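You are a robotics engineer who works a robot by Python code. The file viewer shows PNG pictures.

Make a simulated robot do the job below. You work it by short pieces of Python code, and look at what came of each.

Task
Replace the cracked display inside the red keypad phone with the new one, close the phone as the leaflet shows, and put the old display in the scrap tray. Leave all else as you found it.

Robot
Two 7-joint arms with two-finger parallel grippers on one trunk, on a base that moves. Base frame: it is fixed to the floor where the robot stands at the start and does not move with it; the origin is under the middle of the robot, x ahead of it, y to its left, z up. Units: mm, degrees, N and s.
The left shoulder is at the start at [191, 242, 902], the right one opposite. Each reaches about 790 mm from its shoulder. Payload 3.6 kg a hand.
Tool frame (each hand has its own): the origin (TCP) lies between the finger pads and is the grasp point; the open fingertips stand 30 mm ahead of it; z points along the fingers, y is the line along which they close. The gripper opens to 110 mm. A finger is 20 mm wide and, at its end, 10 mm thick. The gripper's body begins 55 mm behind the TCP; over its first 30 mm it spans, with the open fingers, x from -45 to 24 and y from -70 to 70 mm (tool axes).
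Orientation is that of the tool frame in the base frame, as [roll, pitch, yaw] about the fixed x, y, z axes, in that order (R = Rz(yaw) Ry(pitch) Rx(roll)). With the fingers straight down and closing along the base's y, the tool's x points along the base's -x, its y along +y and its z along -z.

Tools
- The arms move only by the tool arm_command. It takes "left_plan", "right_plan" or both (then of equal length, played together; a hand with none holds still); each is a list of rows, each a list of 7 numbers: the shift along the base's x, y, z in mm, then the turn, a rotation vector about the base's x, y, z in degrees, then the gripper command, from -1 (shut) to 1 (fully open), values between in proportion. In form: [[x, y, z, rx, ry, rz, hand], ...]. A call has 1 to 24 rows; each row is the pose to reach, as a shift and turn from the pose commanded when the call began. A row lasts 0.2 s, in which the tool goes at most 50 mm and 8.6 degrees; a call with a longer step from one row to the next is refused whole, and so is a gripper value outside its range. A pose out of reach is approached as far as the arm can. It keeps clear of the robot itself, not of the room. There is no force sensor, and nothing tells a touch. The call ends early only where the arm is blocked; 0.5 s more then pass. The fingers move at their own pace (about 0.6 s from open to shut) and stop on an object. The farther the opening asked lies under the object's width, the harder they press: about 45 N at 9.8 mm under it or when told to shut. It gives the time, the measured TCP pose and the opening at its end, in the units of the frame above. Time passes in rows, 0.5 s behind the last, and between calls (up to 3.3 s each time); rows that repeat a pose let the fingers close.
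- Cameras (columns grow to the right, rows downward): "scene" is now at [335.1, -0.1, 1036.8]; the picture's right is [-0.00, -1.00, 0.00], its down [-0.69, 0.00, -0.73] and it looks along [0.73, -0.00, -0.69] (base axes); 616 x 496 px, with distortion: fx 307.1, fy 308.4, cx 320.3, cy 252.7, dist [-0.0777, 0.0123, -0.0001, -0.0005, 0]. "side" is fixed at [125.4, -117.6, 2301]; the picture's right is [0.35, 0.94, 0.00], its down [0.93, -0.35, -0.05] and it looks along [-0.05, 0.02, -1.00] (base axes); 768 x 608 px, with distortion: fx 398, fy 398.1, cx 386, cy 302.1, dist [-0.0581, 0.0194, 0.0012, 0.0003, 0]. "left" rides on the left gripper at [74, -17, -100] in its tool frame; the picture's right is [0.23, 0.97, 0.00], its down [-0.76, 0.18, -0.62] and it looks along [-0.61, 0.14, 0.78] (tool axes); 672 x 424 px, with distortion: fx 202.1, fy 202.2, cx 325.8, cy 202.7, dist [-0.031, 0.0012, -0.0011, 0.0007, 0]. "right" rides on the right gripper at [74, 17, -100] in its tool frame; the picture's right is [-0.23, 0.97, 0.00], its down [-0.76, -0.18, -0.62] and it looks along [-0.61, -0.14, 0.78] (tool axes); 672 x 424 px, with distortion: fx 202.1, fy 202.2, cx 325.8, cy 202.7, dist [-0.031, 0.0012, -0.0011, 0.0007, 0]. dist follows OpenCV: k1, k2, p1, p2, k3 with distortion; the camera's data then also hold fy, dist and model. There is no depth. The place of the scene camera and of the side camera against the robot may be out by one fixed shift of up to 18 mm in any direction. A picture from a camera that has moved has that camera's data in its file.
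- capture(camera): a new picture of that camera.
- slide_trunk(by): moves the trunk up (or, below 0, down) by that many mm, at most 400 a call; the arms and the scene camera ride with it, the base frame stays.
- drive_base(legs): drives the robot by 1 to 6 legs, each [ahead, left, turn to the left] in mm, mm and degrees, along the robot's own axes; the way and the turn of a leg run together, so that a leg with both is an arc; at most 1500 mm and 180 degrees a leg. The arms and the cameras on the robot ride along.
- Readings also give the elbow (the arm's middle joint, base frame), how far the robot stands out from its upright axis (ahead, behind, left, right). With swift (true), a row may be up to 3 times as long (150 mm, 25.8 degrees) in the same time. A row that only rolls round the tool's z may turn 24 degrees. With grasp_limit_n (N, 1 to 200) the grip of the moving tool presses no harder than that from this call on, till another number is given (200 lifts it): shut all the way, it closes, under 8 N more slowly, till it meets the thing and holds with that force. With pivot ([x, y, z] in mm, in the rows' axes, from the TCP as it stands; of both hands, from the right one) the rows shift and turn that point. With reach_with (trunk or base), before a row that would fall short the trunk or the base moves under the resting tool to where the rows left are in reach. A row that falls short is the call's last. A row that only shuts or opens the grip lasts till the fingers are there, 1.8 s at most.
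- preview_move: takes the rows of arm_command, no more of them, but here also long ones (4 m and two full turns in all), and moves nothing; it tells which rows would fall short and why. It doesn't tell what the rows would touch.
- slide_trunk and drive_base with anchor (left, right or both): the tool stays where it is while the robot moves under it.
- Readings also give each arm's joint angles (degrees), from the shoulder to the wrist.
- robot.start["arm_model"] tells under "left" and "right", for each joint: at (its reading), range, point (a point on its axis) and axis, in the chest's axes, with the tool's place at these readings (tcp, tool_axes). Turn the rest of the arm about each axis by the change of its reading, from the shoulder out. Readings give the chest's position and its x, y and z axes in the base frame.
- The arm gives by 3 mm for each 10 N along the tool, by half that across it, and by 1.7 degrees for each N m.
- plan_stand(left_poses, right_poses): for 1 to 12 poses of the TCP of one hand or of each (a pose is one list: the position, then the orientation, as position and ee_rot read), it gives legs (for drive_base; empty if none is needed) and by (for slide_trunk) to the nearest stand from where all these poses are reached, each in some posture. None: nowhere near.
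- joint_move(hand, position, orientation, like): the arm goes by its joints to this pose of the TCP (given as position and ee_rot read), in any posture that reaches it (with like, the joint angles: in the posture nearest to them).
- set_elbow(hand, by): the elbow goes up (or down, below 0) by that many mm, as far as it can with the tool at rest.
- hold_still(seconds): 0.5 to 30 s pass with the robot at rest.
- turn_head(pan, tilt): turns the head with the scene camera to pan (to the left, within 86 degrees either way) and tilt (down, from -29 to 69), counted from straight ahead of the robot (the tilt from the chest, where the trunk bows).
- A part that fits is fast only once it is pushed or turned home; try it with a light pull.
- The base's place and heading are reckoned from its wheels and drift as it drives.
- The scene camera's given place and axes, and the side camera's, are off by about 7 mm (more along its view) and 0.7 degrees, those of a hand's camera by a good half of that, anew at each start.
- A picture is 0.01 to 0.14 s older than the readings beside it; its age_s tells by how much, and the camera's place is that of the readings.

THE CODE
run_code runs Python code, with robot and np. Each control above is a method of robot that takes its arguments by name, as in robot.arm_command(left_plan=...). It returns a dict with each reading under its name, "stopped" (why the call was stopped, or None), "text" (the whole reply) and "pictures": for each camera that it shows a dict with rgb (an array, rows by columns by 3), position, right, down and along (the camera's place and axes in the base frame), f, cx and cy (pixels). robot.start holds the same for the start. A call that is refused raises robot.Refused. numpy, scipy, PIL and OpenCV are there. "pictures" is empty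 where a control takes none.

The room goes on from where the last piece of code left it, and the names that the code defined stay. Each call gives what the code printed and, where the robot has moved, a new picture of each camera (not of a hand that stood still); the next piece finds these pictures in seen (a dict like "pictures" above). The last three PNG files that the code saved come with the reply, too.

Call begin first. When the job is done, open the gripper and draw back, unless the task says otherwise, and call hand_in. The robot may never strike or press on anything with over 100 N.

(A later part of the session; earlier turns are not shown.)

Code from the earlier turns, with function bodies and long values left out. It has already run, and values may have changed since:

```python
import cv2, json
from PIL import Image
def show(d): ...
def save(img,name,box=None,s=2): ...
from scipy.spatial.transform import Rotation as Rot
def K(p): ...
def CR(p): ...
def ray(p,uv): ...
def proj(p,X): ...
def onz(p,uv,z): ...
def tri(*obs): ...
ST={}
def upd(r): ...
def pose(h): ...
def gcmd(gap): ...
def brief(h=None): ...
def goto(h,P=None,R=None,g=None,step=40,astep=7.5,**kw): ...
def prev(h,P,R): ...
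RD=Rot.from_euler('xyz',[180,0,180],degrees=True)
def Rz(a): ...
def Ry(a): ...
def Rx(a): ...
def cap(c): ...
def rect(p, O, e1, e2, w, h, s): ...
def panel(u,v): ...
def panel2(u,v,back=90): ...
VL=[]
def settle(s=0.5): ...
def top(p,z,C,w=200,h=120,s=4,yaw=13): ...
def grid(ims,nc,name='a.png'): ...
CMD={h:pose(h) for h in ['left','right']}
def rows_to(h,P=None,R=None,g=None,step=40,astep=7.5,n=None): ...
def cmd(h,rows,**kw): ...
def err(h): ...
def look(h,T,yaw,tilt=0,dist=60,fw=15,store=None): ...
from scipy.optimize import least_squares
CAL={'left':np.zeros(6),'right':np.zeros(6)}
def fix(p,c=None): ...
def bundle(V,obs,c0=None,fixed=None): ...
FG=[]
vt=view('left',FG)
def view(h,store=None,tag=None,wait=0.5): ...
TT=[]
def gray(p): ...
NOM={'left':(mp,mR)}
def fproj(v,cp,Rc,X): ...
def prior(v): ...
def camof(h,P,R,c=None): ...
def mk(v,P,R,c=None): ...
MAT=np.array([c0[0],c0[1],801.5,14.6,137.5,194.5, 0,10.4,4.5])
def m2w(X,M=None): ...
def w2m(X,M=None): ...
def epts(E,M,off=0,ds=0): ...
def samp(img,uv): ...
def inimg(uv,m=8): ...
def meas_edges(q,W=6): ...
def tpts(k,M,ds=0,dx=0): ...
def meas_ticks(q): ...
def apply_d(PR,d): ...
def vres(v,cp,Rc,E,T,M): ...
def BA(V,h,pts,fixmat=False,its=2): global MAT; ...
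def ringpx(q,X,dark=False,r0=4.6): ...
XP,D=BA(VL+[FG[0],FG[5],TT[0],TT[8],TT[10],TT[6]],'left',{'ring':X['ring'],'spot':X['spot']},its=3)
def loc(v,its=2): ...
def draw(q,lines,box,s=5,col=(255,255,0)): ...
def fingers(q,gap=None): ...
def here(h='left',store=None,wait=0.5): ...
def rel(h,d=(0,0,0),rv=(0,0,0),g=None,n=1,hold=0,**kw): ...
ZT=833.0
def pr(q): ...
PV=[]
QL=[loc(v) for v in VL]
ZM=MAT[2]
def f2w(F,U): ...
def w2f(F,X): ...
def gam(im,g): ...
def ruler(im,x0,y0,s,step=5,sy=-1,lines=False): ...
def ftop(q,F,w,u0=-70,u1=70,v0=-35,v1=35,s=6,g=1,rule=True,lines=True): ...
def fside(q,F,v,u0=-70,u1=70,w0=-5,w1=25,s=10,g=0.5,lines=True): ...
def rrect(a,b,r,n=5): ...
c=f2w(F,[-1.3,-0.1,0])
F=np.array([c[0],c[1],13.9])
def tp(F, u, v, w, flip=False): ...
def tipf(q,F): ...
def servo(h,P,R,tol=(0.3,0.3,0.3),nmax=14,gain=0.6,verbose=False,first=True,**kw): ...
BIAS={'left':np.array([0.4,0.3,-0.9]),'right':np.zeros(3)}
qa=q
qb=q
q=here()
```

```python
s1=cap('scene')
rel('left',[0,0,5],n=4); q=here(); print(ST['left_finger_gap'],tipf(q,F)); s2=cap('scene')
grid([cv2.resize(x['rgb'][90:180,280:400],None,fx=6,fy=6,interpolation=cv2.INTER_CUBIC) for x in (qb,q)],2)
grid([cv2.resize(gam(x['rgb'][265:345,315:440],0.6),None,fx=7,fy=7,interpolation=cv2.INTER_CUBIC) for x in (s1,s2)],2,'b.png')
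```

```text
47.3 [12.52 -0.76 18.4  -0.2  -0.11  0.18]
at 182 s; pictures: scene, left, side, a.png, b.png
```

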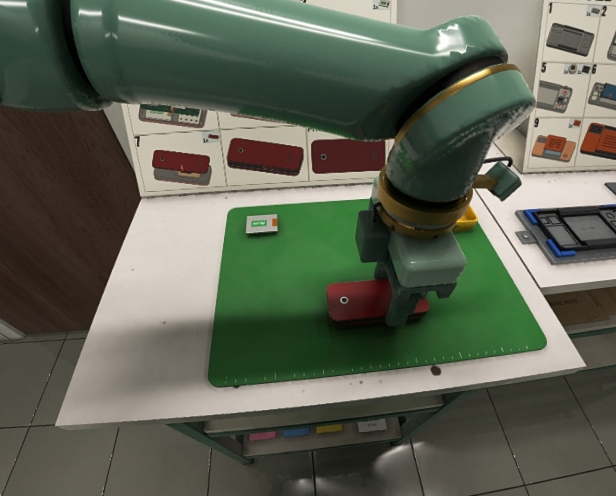

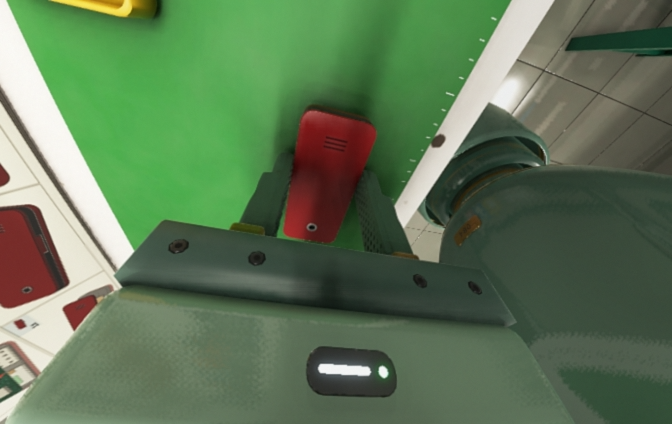

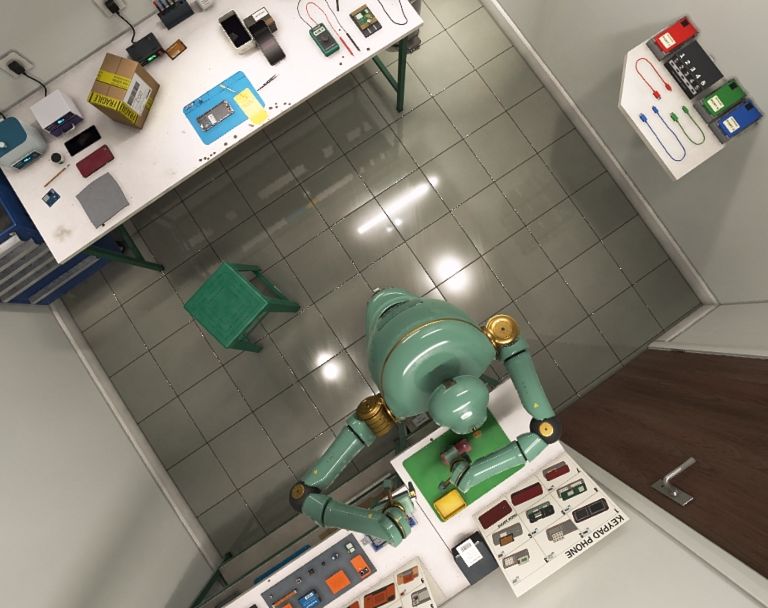

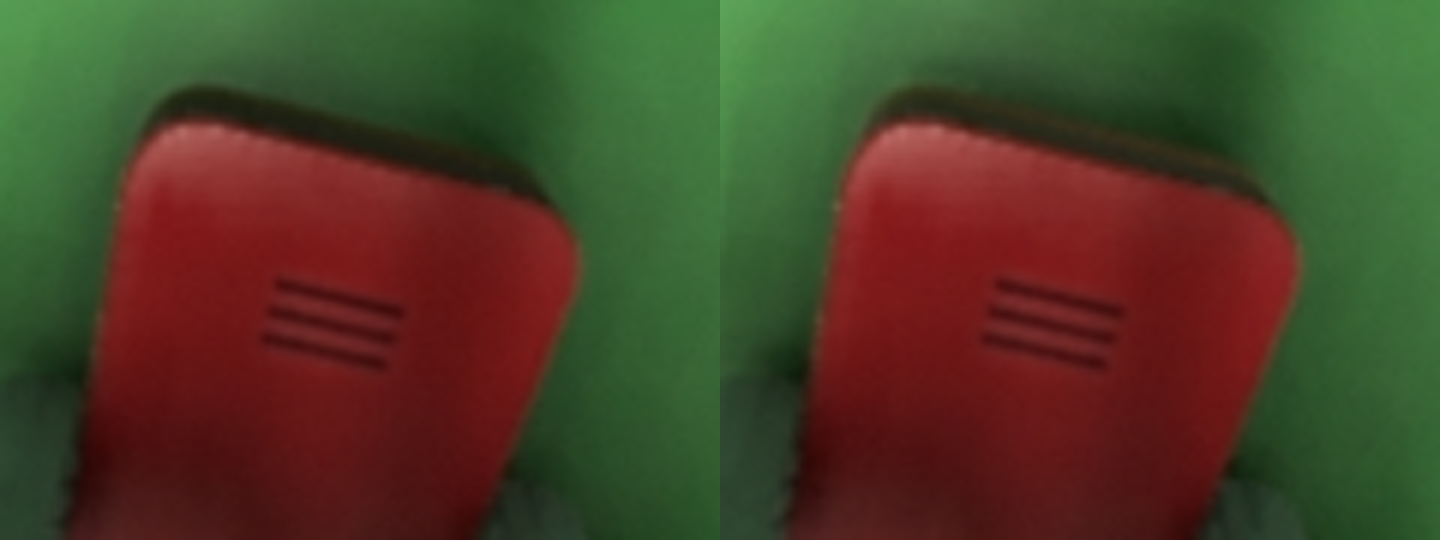

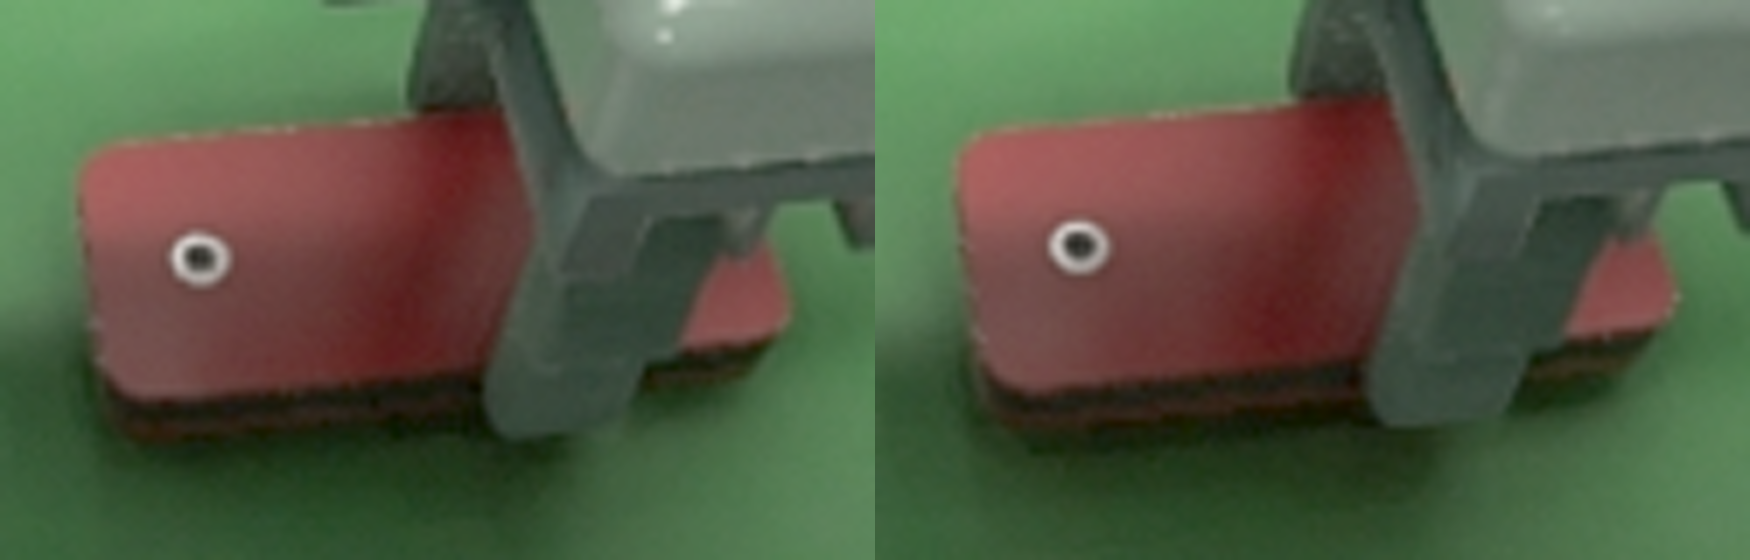

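```python
q=servo('left',*tp(F,13.5,0,12),tol=0.5,first=False,nmax=4) if False else None
rel('left',f2w(F,[1,0.7,-6])-f2w(F,[0,0,0]),n=3); q=here(); print(tipf(q,F))
for k in range(6):
    z0=q['T'][0][2]; rel('left',[0,0,-1]); q=here(); print(tipf(q,F),CMD['left'][0]-q['T'][0])
    if tipf(q,F)[2]<10.4 and (CMD['left'][0]-q['T'][0])[2]<-1.3: break
rel('left',g=gcmd(58)); rel('left',[0,0,45],n=3); q=here(); print(tipf(q,F))
grid([ftop(q,F,15.2)],1)
goto('left',[640,200,960],Rz(80)*RD); brief()
```

```text
[13.39 -0.54 12.56 -0.16 -0.1   0.2 ]
[13.62  0.03 11.74 -0.16 -0.1   0.2 ] [ 0.45  0.16 -0.86]
[12.39  0.54 10.64 -0.17 -0.08  0.21] [ 0.25 -1.14 -0.76]
[12.52 -0.15  9.66 -0.05 -0.05  0.19] [ 0.94 -0.81 -0.77]
[12.58 -0.28  9.7  -0.08 -0.04  0.17] [ 1.04 -0.73 -1.82]
[13.34 -0.53 54.04 -0.15 -0.06  0.18]
left [639.6, 202.9, 962.6] [180.0, -0.1, -100.1] gap 57.6 J [144.9, 37.6, -105.9, 109.1, -95.7, 105.8, -79.2] elb [451.0, 421.7, 1151.1] t 191.3
right [621.8, -291.7, 1042.3] [179.6, 0.0, -175.6] gap 110.1 J [170.7, 71.8, -108.6, 123.6, -109.9, 145.7, -173.6] elb [506.5, -527.2, 1111.6] t 191.3
at 191 s; pictures: scene, left, side, a.png
```

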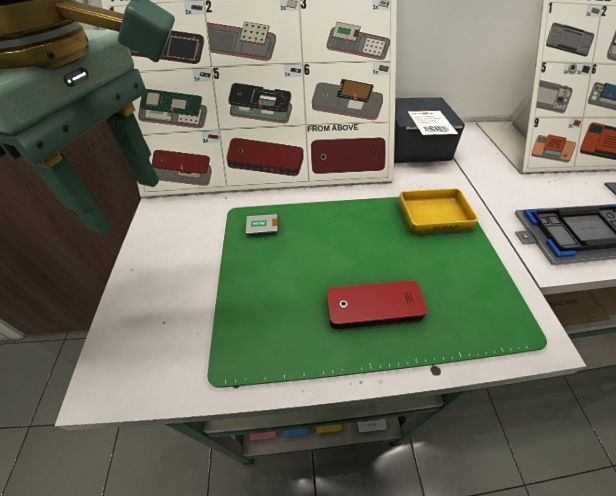

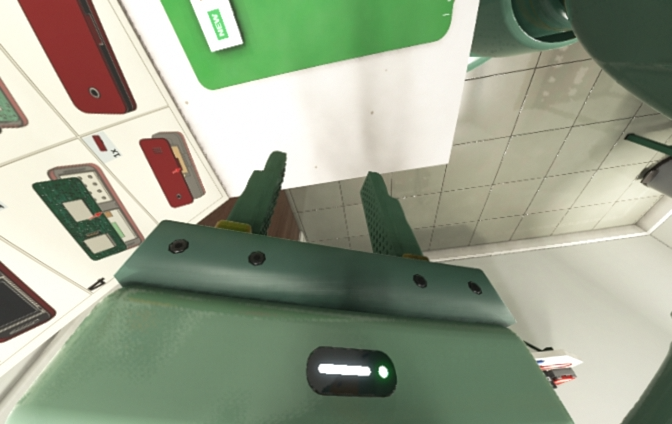

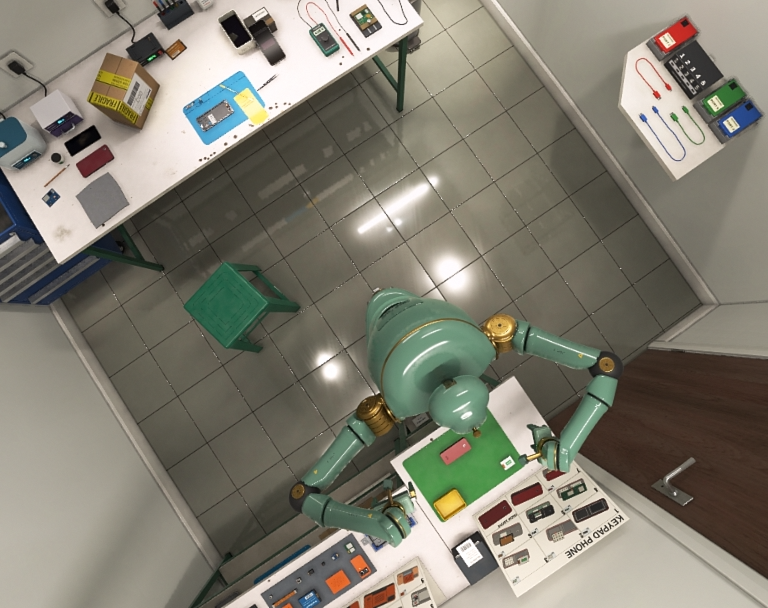

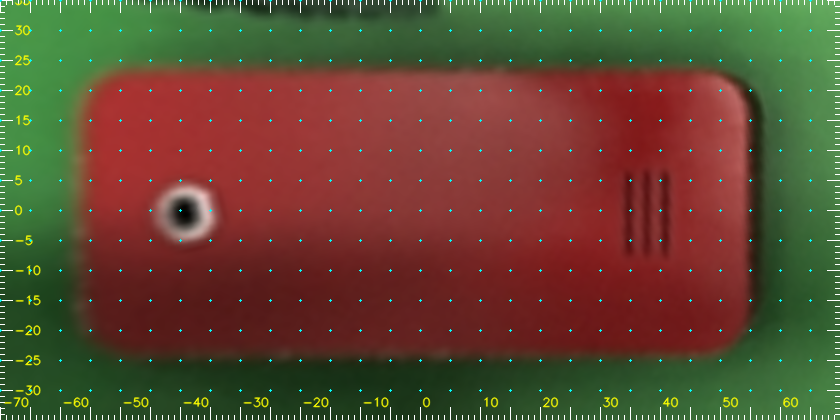

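```python
c=f2w(F,[-1.15,-0.3,0]); F=np.array([c[0],c[1],13.9])
VR=[]
PC=np.array([650,-50,817.])
goto('right',[640,-150,960],Rz(-20)*RD)
for yaw,tilt,dist in [(-20,0,90),(-50,20,90),(-76,0,70),(-76,-30,100),(-120,-10,100),(-166,0,90),(-210,15,100),(-256,0,70),(-256,30,90),(-166,-25,110),(-110,0,120),(-76,-55,110)]:
    look('right',PC,yaw,tilt,dist,store=VR)
grid([v['rgb'][:260] for v in VR],2)
```

```text
[664.1  -55.13 907.  ] [-2.6   1.93 -3.8  -0.38  0.14 -0.3 ] [-0.6   2.03 -2.4  -0.19  0.07 -0.4 ] [127.3, 32.2, -93.8, 116.5, -108.5, 107.6, -97.8]
[639.27 -37.22 906.7 ] [-0.57  2.02 -0.6   0.15  0.13 -0.5 ] [-0.77  1.92 -0.5  -0.12  0.14 -0.27] [132.4, 17.1, -97.8, 117.3, -119.4, 121.8, -61.9]
[653.63 -64.55 887.  ] [-2.23  2.85 -2.1  -0.19  0.36 -0.3 ] [-2.53  3.25 -1.9  -0.27  0.24 -0.4 ] [118.6, 33.8, -87.5, 120.4, -116.8, 113.7, -41.5]
[ 665.24 -111.12  896.1 ] [-1.84  2.52  0.3  -0.18  0.31 -0.  ] [-1.64  1.72 -0.8  -0.3   0.37 -0.05] [101.0, 59.4, -70.0, 126.5, -99.9, 90.1, -51.1]
[633.93 -77.83 912.88] [-2.63  1.03 -1.28  0.15  0.26 -0.45] [-2.63  1.03 -1.18  0.23  0.21 -0.25] [114.5, 41.0, -76.4, 131.5, -120.0, 113.3, 7.2]
[635.45 -53.63 907.  ] [-2.05  1.33 -0.4   0.22  0.36 -0.1 ] [-2.05  1.33 -0.3   0.24  0.27 -0.  ] [113.0, 30.8, -76.8, 121.7, -123.5, 125.6, 46.9]
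[659.87 -55.7  917.47] [-1.67  1.1  -0.17  0.28  0.3  -0.53] [-1.87  1.1  -0.47  0.15  0.26 -0.3 ] [103.1, 33.3, -65.1, 112.0, -120.7, 129.9, 78.3]
[646.37 -35.45 887.  ] [-2.17  0.95  0.4   0.12 -0.07 -0.4 ] [-2.17  0.95  0.4   0.12 -0.07 -0.4 ] [104.7, 26.6, -72.1, 118.3, -136.4, 134.3, 130.7]
[657.74 -81.06 902.44] [-3.24  0.46  0.06 -0.06 -0.19 -0.5 ] [-3.04  0.56  0.06 -0.15 -0.22 -0.5 ] [80.3, 44.3, -43.1, 127.3, -121.9, 114.4, 127.6]
STOPPED None ['right hand out of reach, approached as far as the arm can: row 14 (row 14: joint 4 at its end (1 is at the shoulder); short by 3.0 mm and 4.0 degrees)']
[591.7  -64.54 910.35] [0. 0. 0. 0. 0. 0.] [-0.3  -0.2  -0.5   0.25  0.15 -0.08] [120.9, 29.4, -80.7, 143.7, -136.8, 123.8, 72.3]
[644.87 -64.1  937.  ] [ 2.33 -0.    0.2   0.14  0.38 -0.3 ] [ 2.03 -0.   -0.3   0.04  0.41 -0.4 ] [126.4, 33.9, -86.2, 118.8, -109.9, 116.0, -9.4]
[ 673.88 -145.78  867.81] [-0.28  1.18 -1.31 -0.01  0.47  0.26] [-0.18  1.28 -1.41 -0.01  0.47  0.16] [84.3, 74.8, -68.7, 122.2, -69.7, 65.1, -77.2]
at 220 s; pictures: scene, right, side, a.png
```

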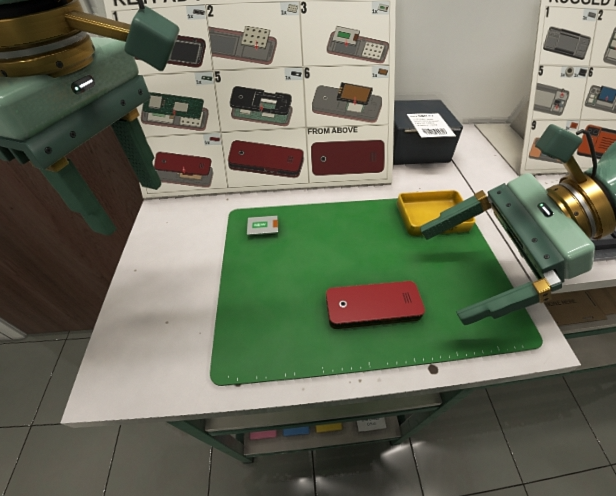

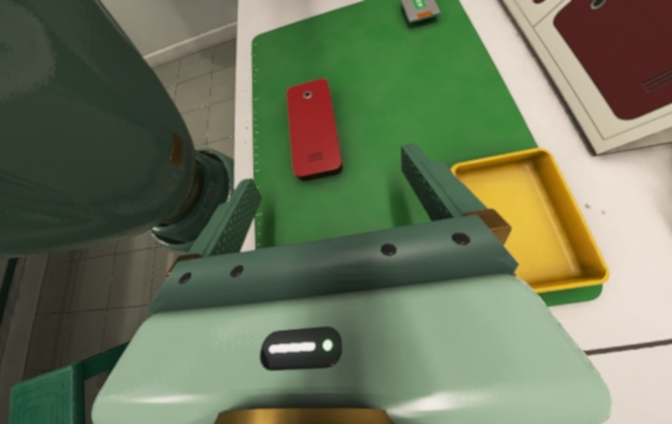

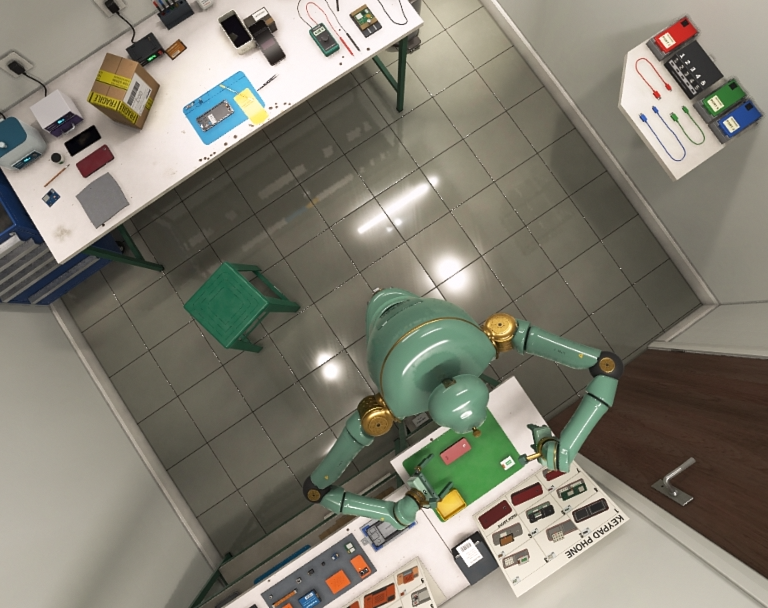

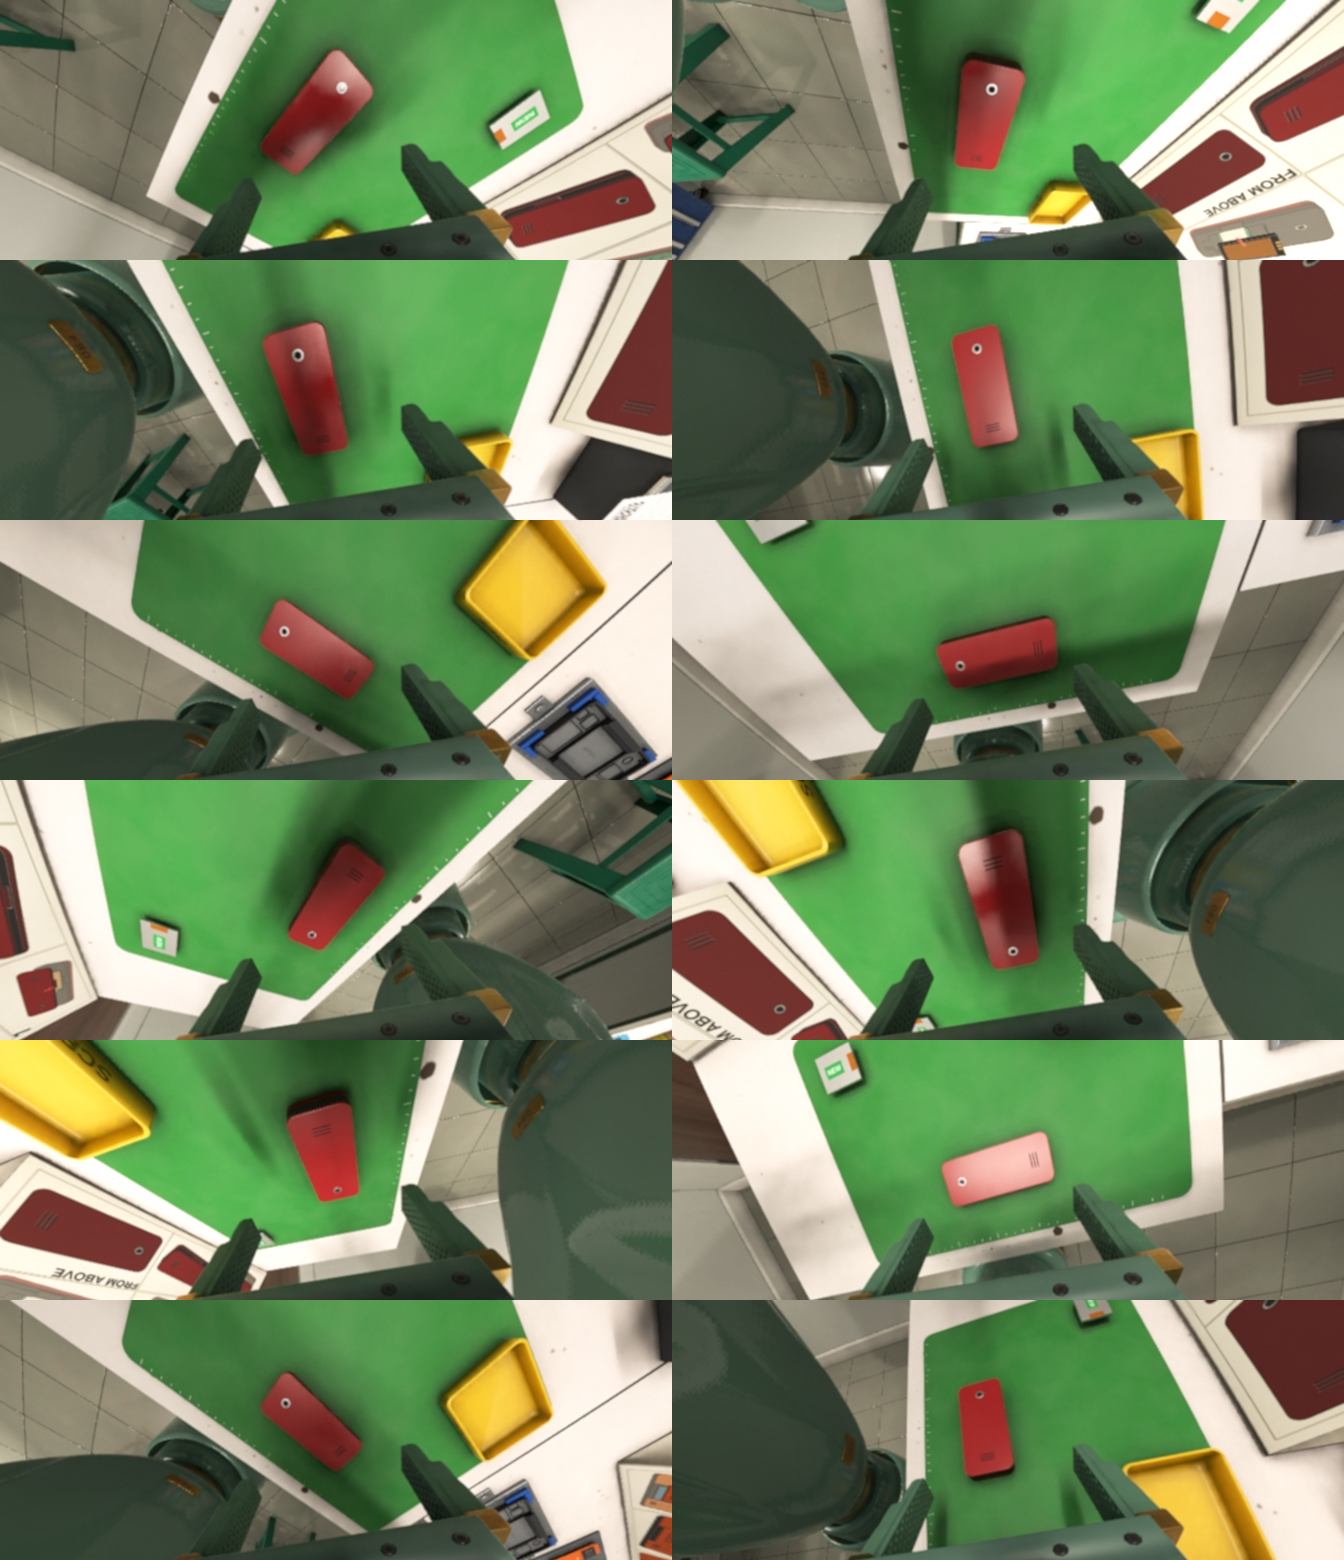

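```python
NOM['right']=(NOM['left'][0]*[1,-1,1],Rot.from_matrix([v['tcp'][1].inv().as_matrix()@CR(v) for v in VR]).mean())
print(np.mean([v['tcp'][1].inv().apply(v['position']-v['tcp'][0]) for v in VR],0))
ringR=[(342,88),(320,89),(298,95),(305,88),(284,111),(289,145),(312,155),(341,171),(337,150),(290,141),(286,103),(307,95)]
spotR={0:(214,97),1:(231,145),4:(319,207),5:(379,185),6:(416,118),7:(424,34),8:(428,30),9:(386,190)}
Xr=f2w(F,[-38,0,15.3]); Xs=XP['spot']
def f(c): 
    r=[]
    for i,uv in enumerate(ringR): r+=list(fproj(VR[i],*camof('right',*prior(VR[i]),c),Xr)[0]-uv)
    for i,uv in spotR.items(): r+=list(fproj(VR[i],*camof('right',*prior(VR[i]),c),Xs)[0]-uv)
    return np.array(r)
s=least_squares(f,np.zeros(6),loss='soft_l1'); print(s.x,s.fun.std()); CAL['right']=s.x
MAT0=MAT.copy()
XR,D=BA(VR,'right',{'ring':Xr,'spot':Xs},fixmat=True,its=2); MAT=MAT0.copy(); print(w2f(F,XR['ring']),D)
QR=[loc(v) for v in VR]
grid([draw(q,fingers(q),[215,130,445,235],4) for q in [QR[3],QR[9]]],2)
```

```text
[  73.73   17.07 -100.74]
[-0.08  0.09 -3.39  0.21  0.01  0.14] 0.5321763186277956
cal [ 0.57  0.32 -3.08  0.29 -0.06  0.11] +- [0.2  0.2  0.17 0.03 0.03 0.03] 
mat [697.51 -38.66 801.99  13.91 134.64 189.4   -0.02  10.     4.5 ] +- [0. 0. 0. 0. 0. 0. 0. 0. 0.] 
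 [[ 629.48  -15.17  817.17]
 [ 572.14 -119.79  798.86]] medres 0.17227785076717855 D [0.39 0.53 0.32 0.03 0.05 0.05]
cal [ 0.57  0.33 -3.07  0.29 -0.06  0.11] +- [0.2  0.2  0.17 0.03 0.03 0.03] 
mat [697.51 -38.66 801.99  13.91 134.64 189.4   -0.02  10.     4.5 ] +- [0. 0. 0. 0. 0. 0. 0. 0. 0.] 
 [[ 629.48  -15.16  817.19]
 [ 572.13 -119.77  798.87]] medres 0.15173274912133444 D [0.39 0.51 0.32 0.03 0.05 0.04]
[-37.92  -0.22  15.2 ] [[ 0.01 -0.06 -0.17  0.01 -0.09 -0.03]
 [-0.78  0.8  -0.01 -0.   -0.14 -0.04]
 [-0.   -0.57  0.21 -0.01  0.04  0.05]
 [-0.18 -0.46  0.24  0.04  0.05 -0.01]
 [-0.32 -0.58 -0.96 -0.03  0.01  0.01]
 [-0.56 -0.04 -0.25  0.07 -0.01 -0.01]
 [ 0.69 -0.25  0.18  0.02 -0.04 -0.03]
 [-0.03 -0.76 -0.15  0.01 -0.01  0.07]
 [ 0.07 -0.36 -0.28  0.08  0.    0.03]
 [-0.25 -0.23 -0.04  0.02 -0.09  0.02]
 [ 0.41  0.67 -0.43  0.01 -0.04 -0.05]
 [ 0.27 -0.99 -0.45  0.06 -0.04 -0.05]]
at 220 s; pictures: a.png
```

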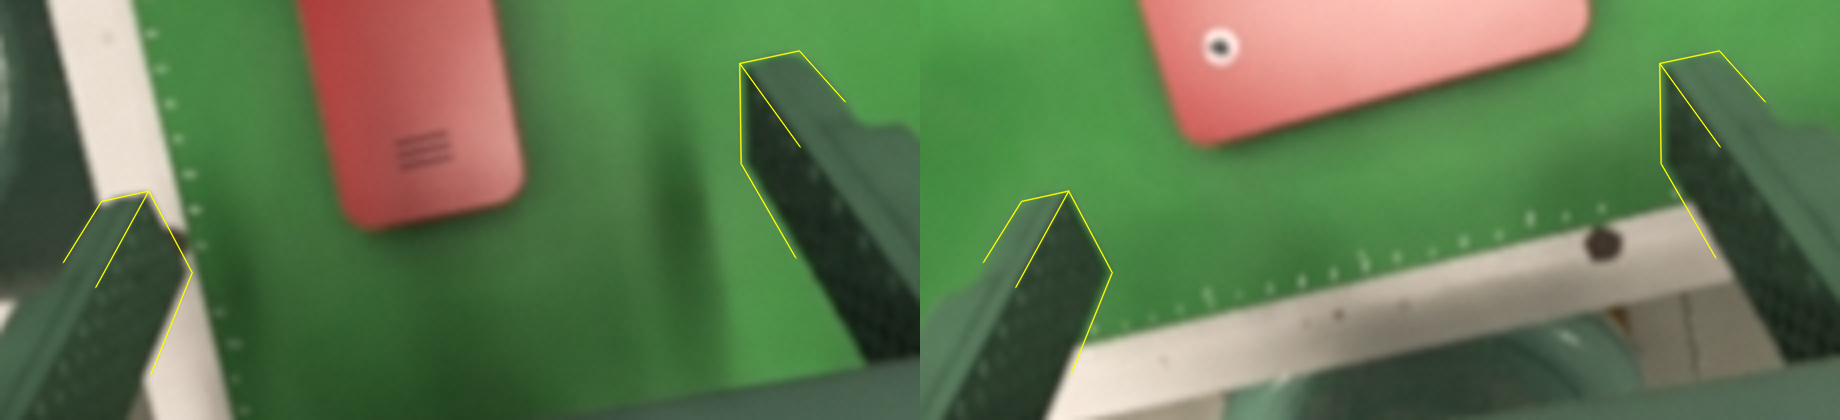

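```python
calR=CAL['right'].copy()
_=BA(VR,'right',{'ring':Xr,'spot':Xs},fixmat=False,its=1); MAT=MAT0.copy(); CAL['right']=calR
RH=Rz(13.9-90)*Ry(90)*RD
print(RH.as_matrix())
Ph=f2w(F,[35,0,80]); print(Ph)
prev('right',f2w(F,[110,0,85]),RH)
```

```text
cal [ 0.57  0.82 -3.63  0.29 -0.07  0.11] +- [0.22 0.82 1.99 0.03 0.06 0.08] 
mat [697.35 -38.56 803.45  13.91 134.17 188.9   -0.07   9.98   4.5 ] +- [0.52 0.25 0.46 0.09 1.34 1.87 0.09 0.1  0.1 ] 
 [[ 629.59  -15.15  818.51]
 [ 572.41 -119.46  800.32]] medres 0.1604056934111058 D [0.29 0.37 0.32 0.04 0.06 0.04]
[[ 0.    0.97 -0.24]
 [ 0.    0.24  0.97]
 [ 1.   -0.   -0.  ]]
[647.22 -85.9  881.99]
every row is in reach
at 220 s; pictures: scene, side
```

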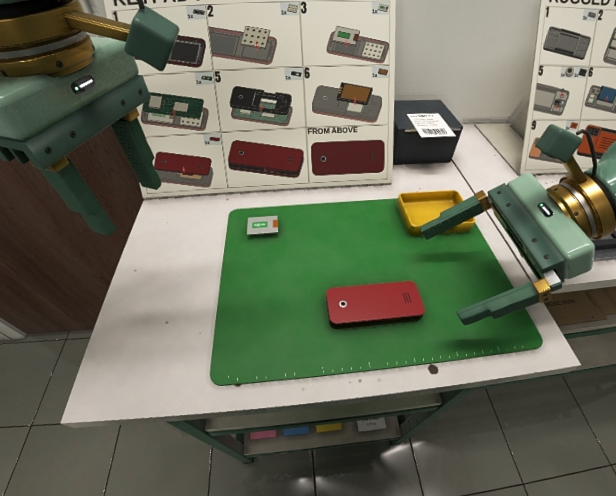

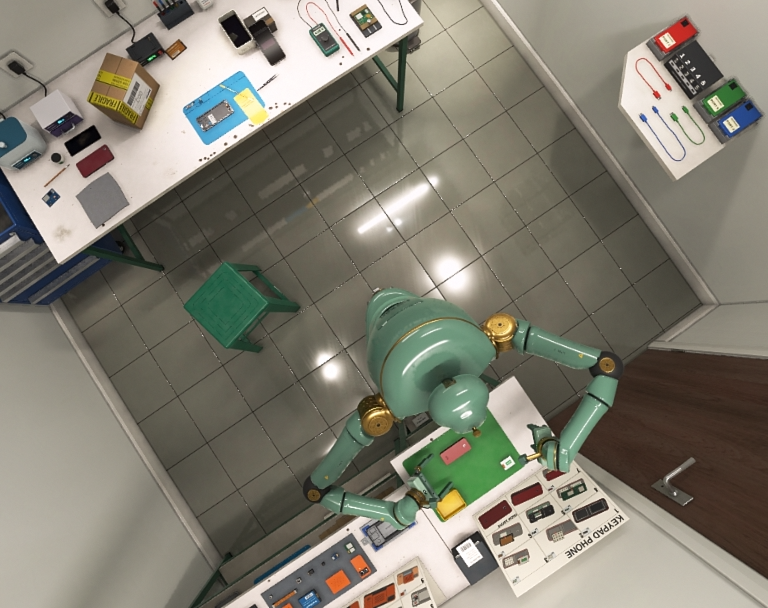

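```python
MAT0[2]=803.05; MAT=MAT0.copy(); ZM=803.05; ZT=833.05
Rc=CR(QL[2]); CAL['left'][:3]+=Rc.T@[0,0,1.05]
up=np.array([0,0,1.05])
_=BA(VL+[FG[0],FG[5],TT[0],TT[8],TT[10],TT[6]],'left',{'ring':XP['ring']+up,'spot':XP['spot']+up},fixmat=True,its=1); MAT=MAT0.copy()
_=BA(VR,'right',{'ring':XR['ring']+up,'spot':XR['spot']+up},fixmat=True,its=1); MAT=MAT0.copy()
print('touch',loc(vt)['T'][0])
QL=[loc(v) for v in VL]; QR=[loc(v) for v in VR]
goto('right',f2w(F,[130,0,110]),RH,g=gcmd(62)); qr=here('right'); brief('right'); print(qr['T'][0],(qr['T'][1]*RH.inv()).as_rotvec(degrees=True),qr['n'],qr['sd'],qr['d'])
```

```text
cal [ 0.59 -0.86  0.9  -0.19  0.15 -0.36] +- [0.14 0.14 0.12 0.02 0.02 0.02] 
mat [697.51 -38.66 803.05  13.91 134.64 189.4   -0.02  10.     4.5 ] +- [0. 0. 0. 0. 0. 0. 0. 0. 0.] 
 [[ 630.24  -16.16  818.25]
 [ 572.08 -119.73  800.1 ]] medres 0.1605693785567679 D [0.42 0.37 0.42 0.04 0.04 0.04]
cal [ 0.54  0.92 -3.92  0.3  -0.06  0.12] +- [0.19 0.19 0.16 0.03 0.03 0.03] 
mat [697.51 -38.66 803.05  13.91 134.64 189.4   -0.02  10.     4.5 ] +- [0. 0. 0. 0. 0. 0. 0. 0. 0.] 
 [[ 629.46  -15.17  818.17]
 [ 572.1  -119.81  799.86]] medres 0.16627435094768747 D [0.31 0.39 0.33 0.04 0.06 0.04]
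touch [660.19  60.12 833.03]
right [672.7, -178.7, 911.7] [-62.1, -89.6, -13.8] gap 62.6 J [66.1, 81.1, -61.7, 115.1, -24.2, 68.9, -121.4] elb [502.6, -547.6, 972.2] t 222.3
[ 671.66 -178.8   912.71] [0.22 0.3  0.19] (110, 0) [0.3  0.41 0.24 0.05 0.06 0.06] [ 0.15  0.02  0.19  0.07 -0.04 -0.04]
at 222 s; pictures: scene, right, side
```

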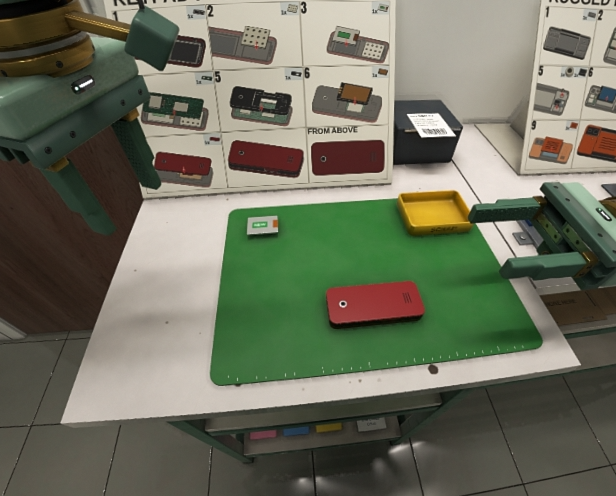

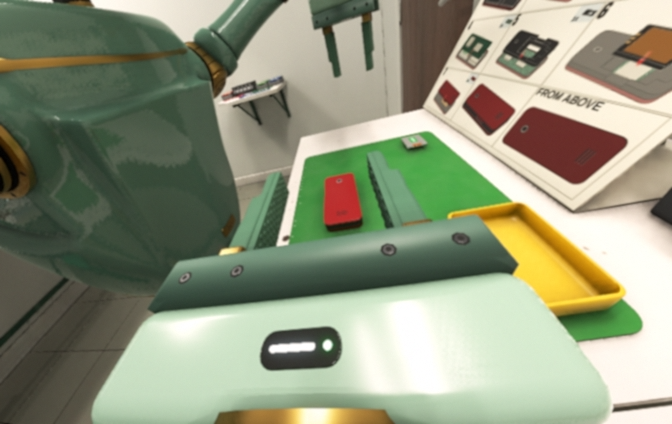

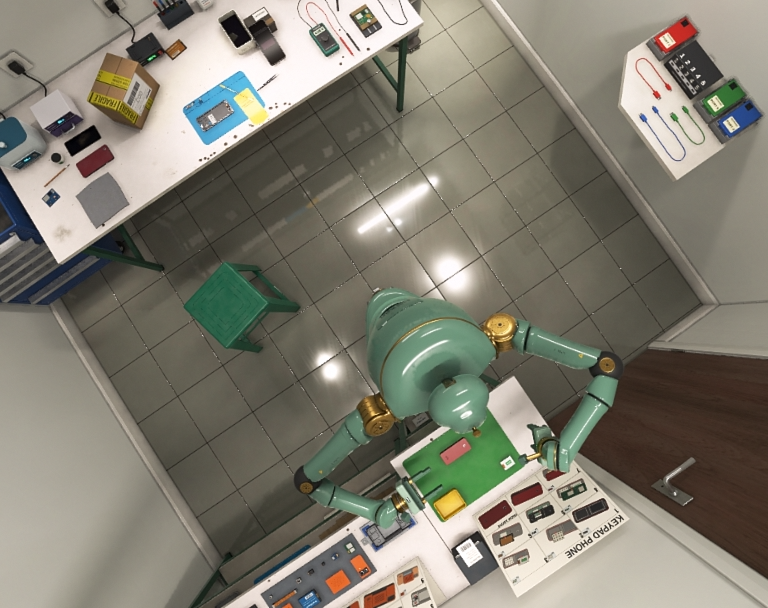

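```python
upd(robot.turn_head(pan=-45,tilt=45)); s=cap('scene'); save(s['rgb'],'b.png',None,2)
upd(robot.turn_head(pan=-12,tilt=50))
BIAS['left']=np.array([0.4,0,-0.7])
goto('left',*tp(F,13,0,80),g=gcmd(58)); goto('left',*tp(F,13,0,25))
q=here(); print(tipf(q,F))
grid([ftop(q,F,15.2)],1)
```

```text
[11.45 -1.66 27.71 -0.12  0.07  0.03]
at 228 s; pictures: scene, left, side, b.png, a.png
```

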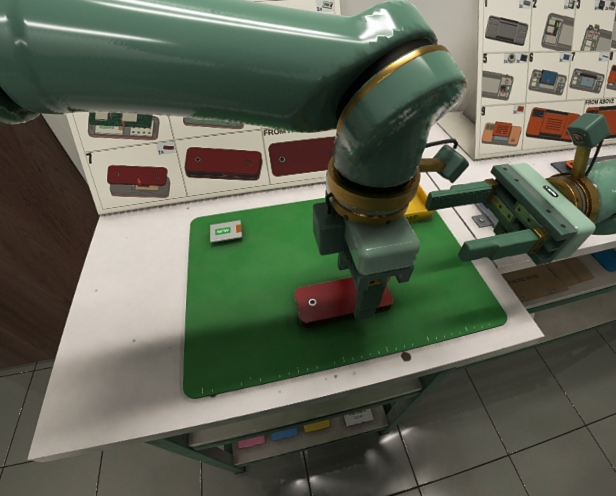

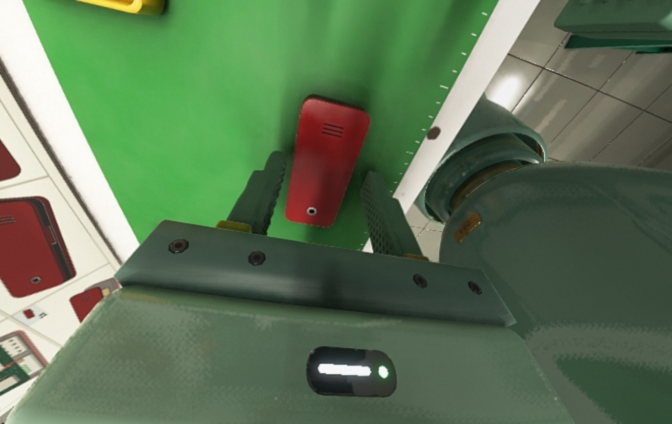

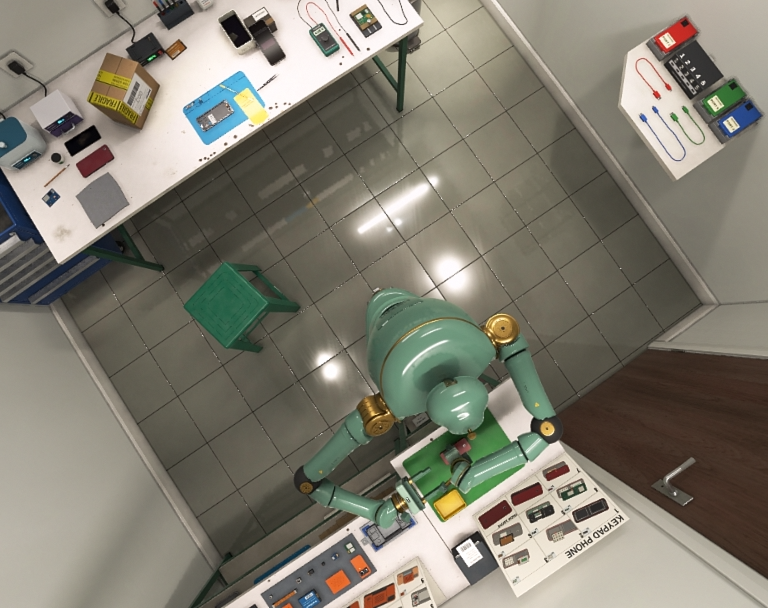

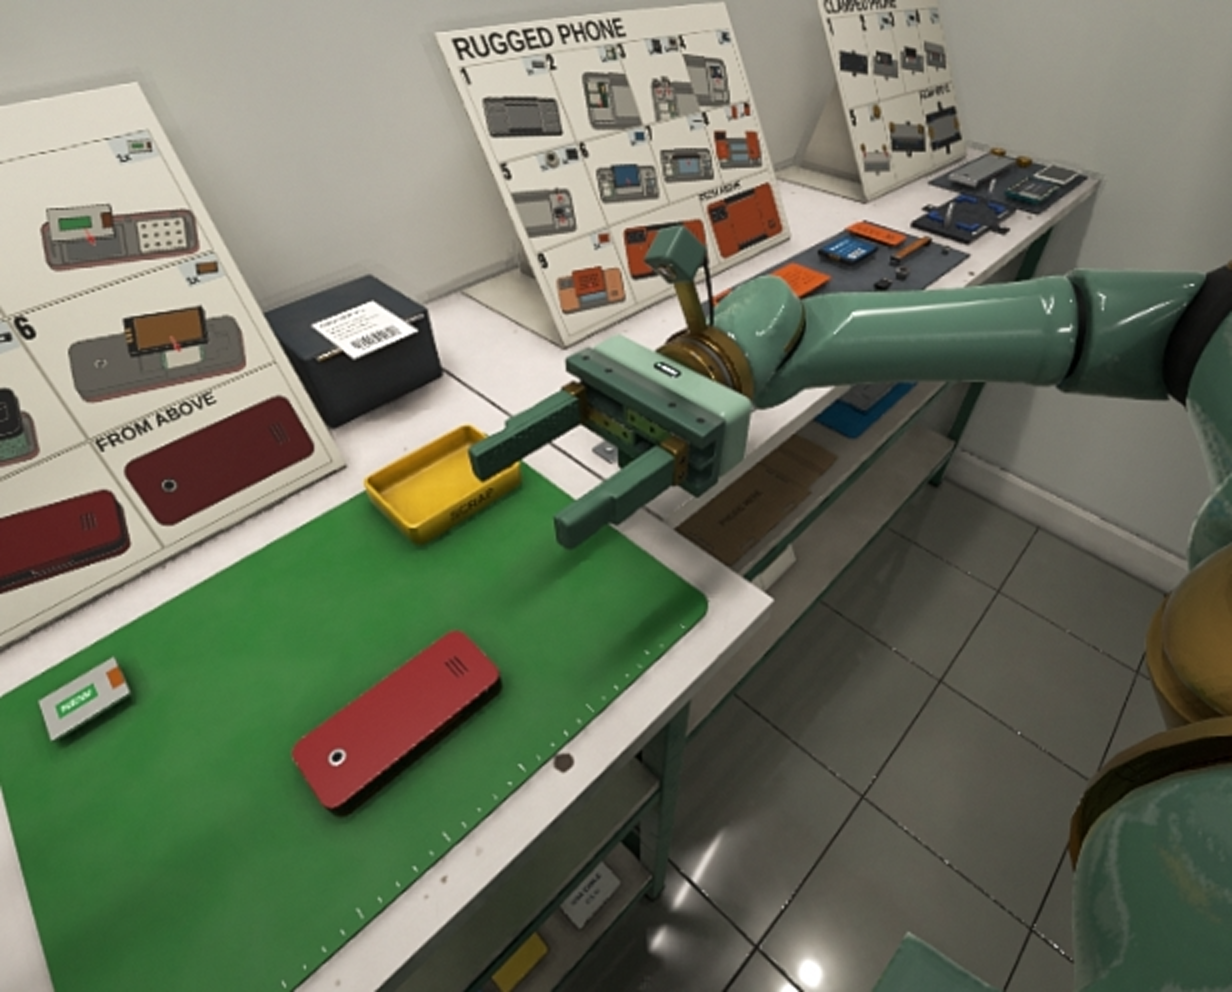

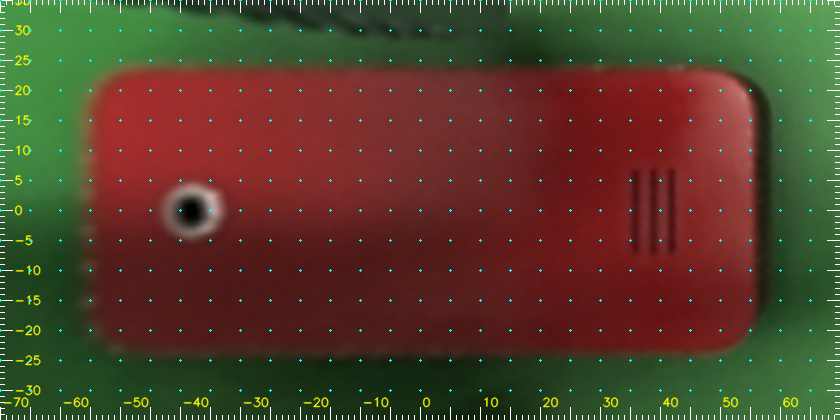

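```python
goto('left',*tp(F,13.1,0,16))
q=servo('left',*tp(F,13.1,0,10.3),tol=(0.3,0.6,0.5),nmax=25,gain=0.45); print(tipf(q,F))
rel('left',g=-1,grasp_limit_n=30); q=here(); print(ST['left_finger_gap'],tipf(q,F)); qg=q
# phone pose in the left tool frame
def Fpose(F,w=0): return f2w(F,[0,0,w]),Rz(F[2]-90)
def inhand(q,PR): P,R=q['T']; return R.inv().apply(PR[0]-P),R.inv()*PR[1]
def outhand(q,pr): P,R=q['T']; return P+R.apply(pr[0]),R*pr[1]
phL=inhand(q,Fpose(F))
rel('left',[0,0,90],n=9); q=here(); print(ST['left_finger_gap'],tipf(q,F),q['n'],q['sd'])
A=outhand(q,phL); print(A[0],A[1].as_euler('xyz',degrees=True))
def o2w(A,U): return A[0]+A[1].apply(np.array(U,float))
def w2o(A,X): return A[1].inv().apply(np.array(X,float)-A[0])
def otop(q,A,w,u0=-70,u1=70,v0=-35,v1=35,s=6,g=1,lines=True):
    im=gam(rect(q,o2w(A,[u0,v1,w]),A[1].apply([1,0,0]),A[1].apply([0,-1,0]),u1-u0,v1-v0,s),g); return ruler(im,u0,v1,s,lines=lines)
def oside(q,A,v,u0=-70,u1=70,w0=-10,w1=25,s=10,g=.6,lines=True):
    im=gam(rect(q,o2w(A,[u0,v,w1]),A[1].apply([1,0,0]),A[1].apply([0,0,-1]),u1-u0,w1-w0,s),g); return ruler(im,u0,w1,s,lines=lines)
def oend(q,A,u,v0=-45,v1=45,w0=-20,w1=25,s=10,g=.6,lines=True):
    im=gam(rect(q,o2w(A,[u,v0,w1]),A[1].apply([0,1,0]),A[1].apply([0,0,-1]),v1-v0,w1-w0,s),g); return ruler(im,v0,w1,s,lines=lines)
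grid([otop(q,A,15.2)],1)
```

```text
servo 21 left over [-0.15 -0.29 -0.08] [-0.05 -0.16 -0.05] (56, 14) cmd-true [-0.54  0.57  0.04]
[12.91  0.22 10.38 -0.14  0.09  0.05]
47.2 [12.99 -0.56 10.62 -0.15  0.17  0.07]
47.2 [ 12.34  -0.28 101.34  -0.25   0.15   0.01] (76, 12) [0.26 0.16 0.17 0.06 0.07 0.04]
[638.92 -51.23 893.76] [ -0.1   -0.02 -76.16]
at 253 s; pictures: scene, left, side, a.png
```

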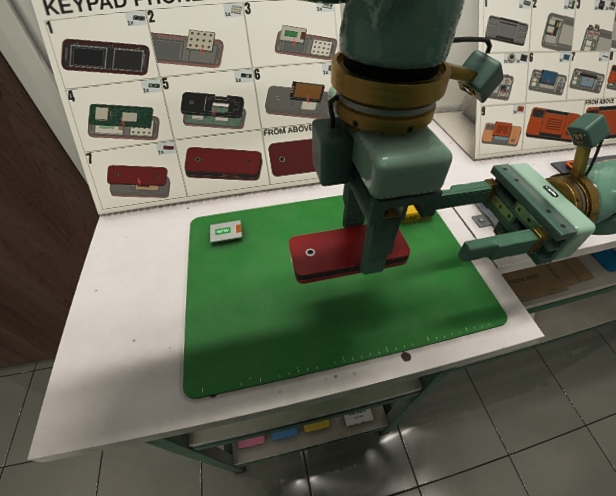

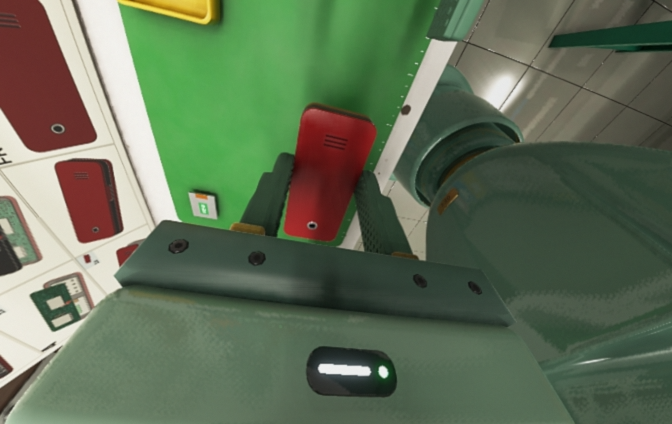

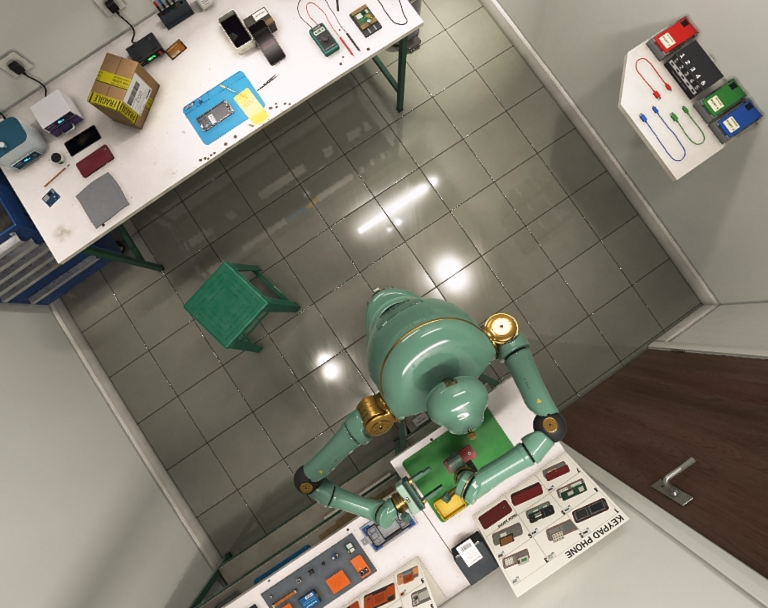

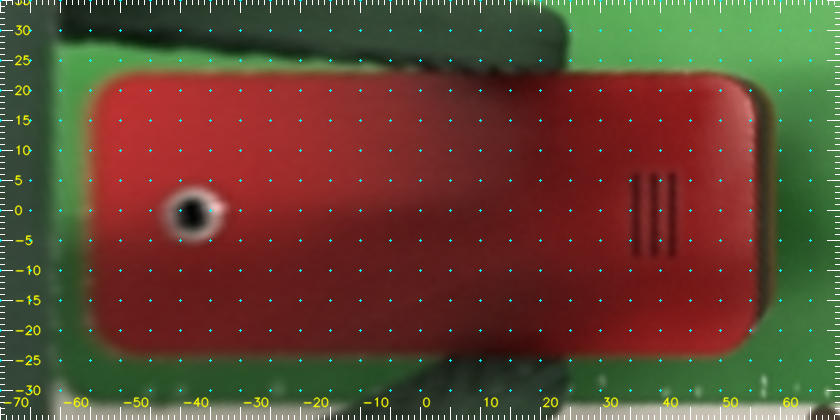

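```python
phL=(phL[0]*[1,0,1],phL[1]); A=outhand(q,phL)
RHa=A[1]*Rz(13.9-90).inv()*RH
def rpos(qr,A):
    P,R=qr['T']; return np.r_[w2o(A,P),A[1].inv().apply((R*(A[1]*Rz(13.9-90).inv()*RH).inv()).as_rotvec(degrees=True))]
goto('right',o2w(A,[130,0,-4.7]),RH); goto('right',o2w(A,[95,0,-4.7]),RH,step=15)
qr=here('right'); print(rpos(qr,A),qr['n'],qr['sd'],qr['d']); q=here(); A=outhand(q,phL); print(rpos(qr,A))
def phone_lines(A,ws=(1,6.3,13.4,15.1)):
    o=rrect(55.7,23.7,7.5); return [o2w(A,np.c_[o,np.full(len(o),w)]) for w in ws]
grid([draw(qr,phone_lines(A,(6.3,))+fingers(qr),[240,60,430,220],6)],1)
grid([oend(qr,A,55.7)],1,'b.png')
```

```text
[94.3  -0.85 -5.84 -0.09  0.22  0.18] (87, 0) [0.3  0.42 0.21 0.05 0.07 0.07] [-0.53  0.08  0.69  0.06  0.02 -0.12]
[94.4  -0.83 -5.71 -0.09  0.22  0.18]
at 256 s; pictures: scene, right, side, a.png, b.png
```

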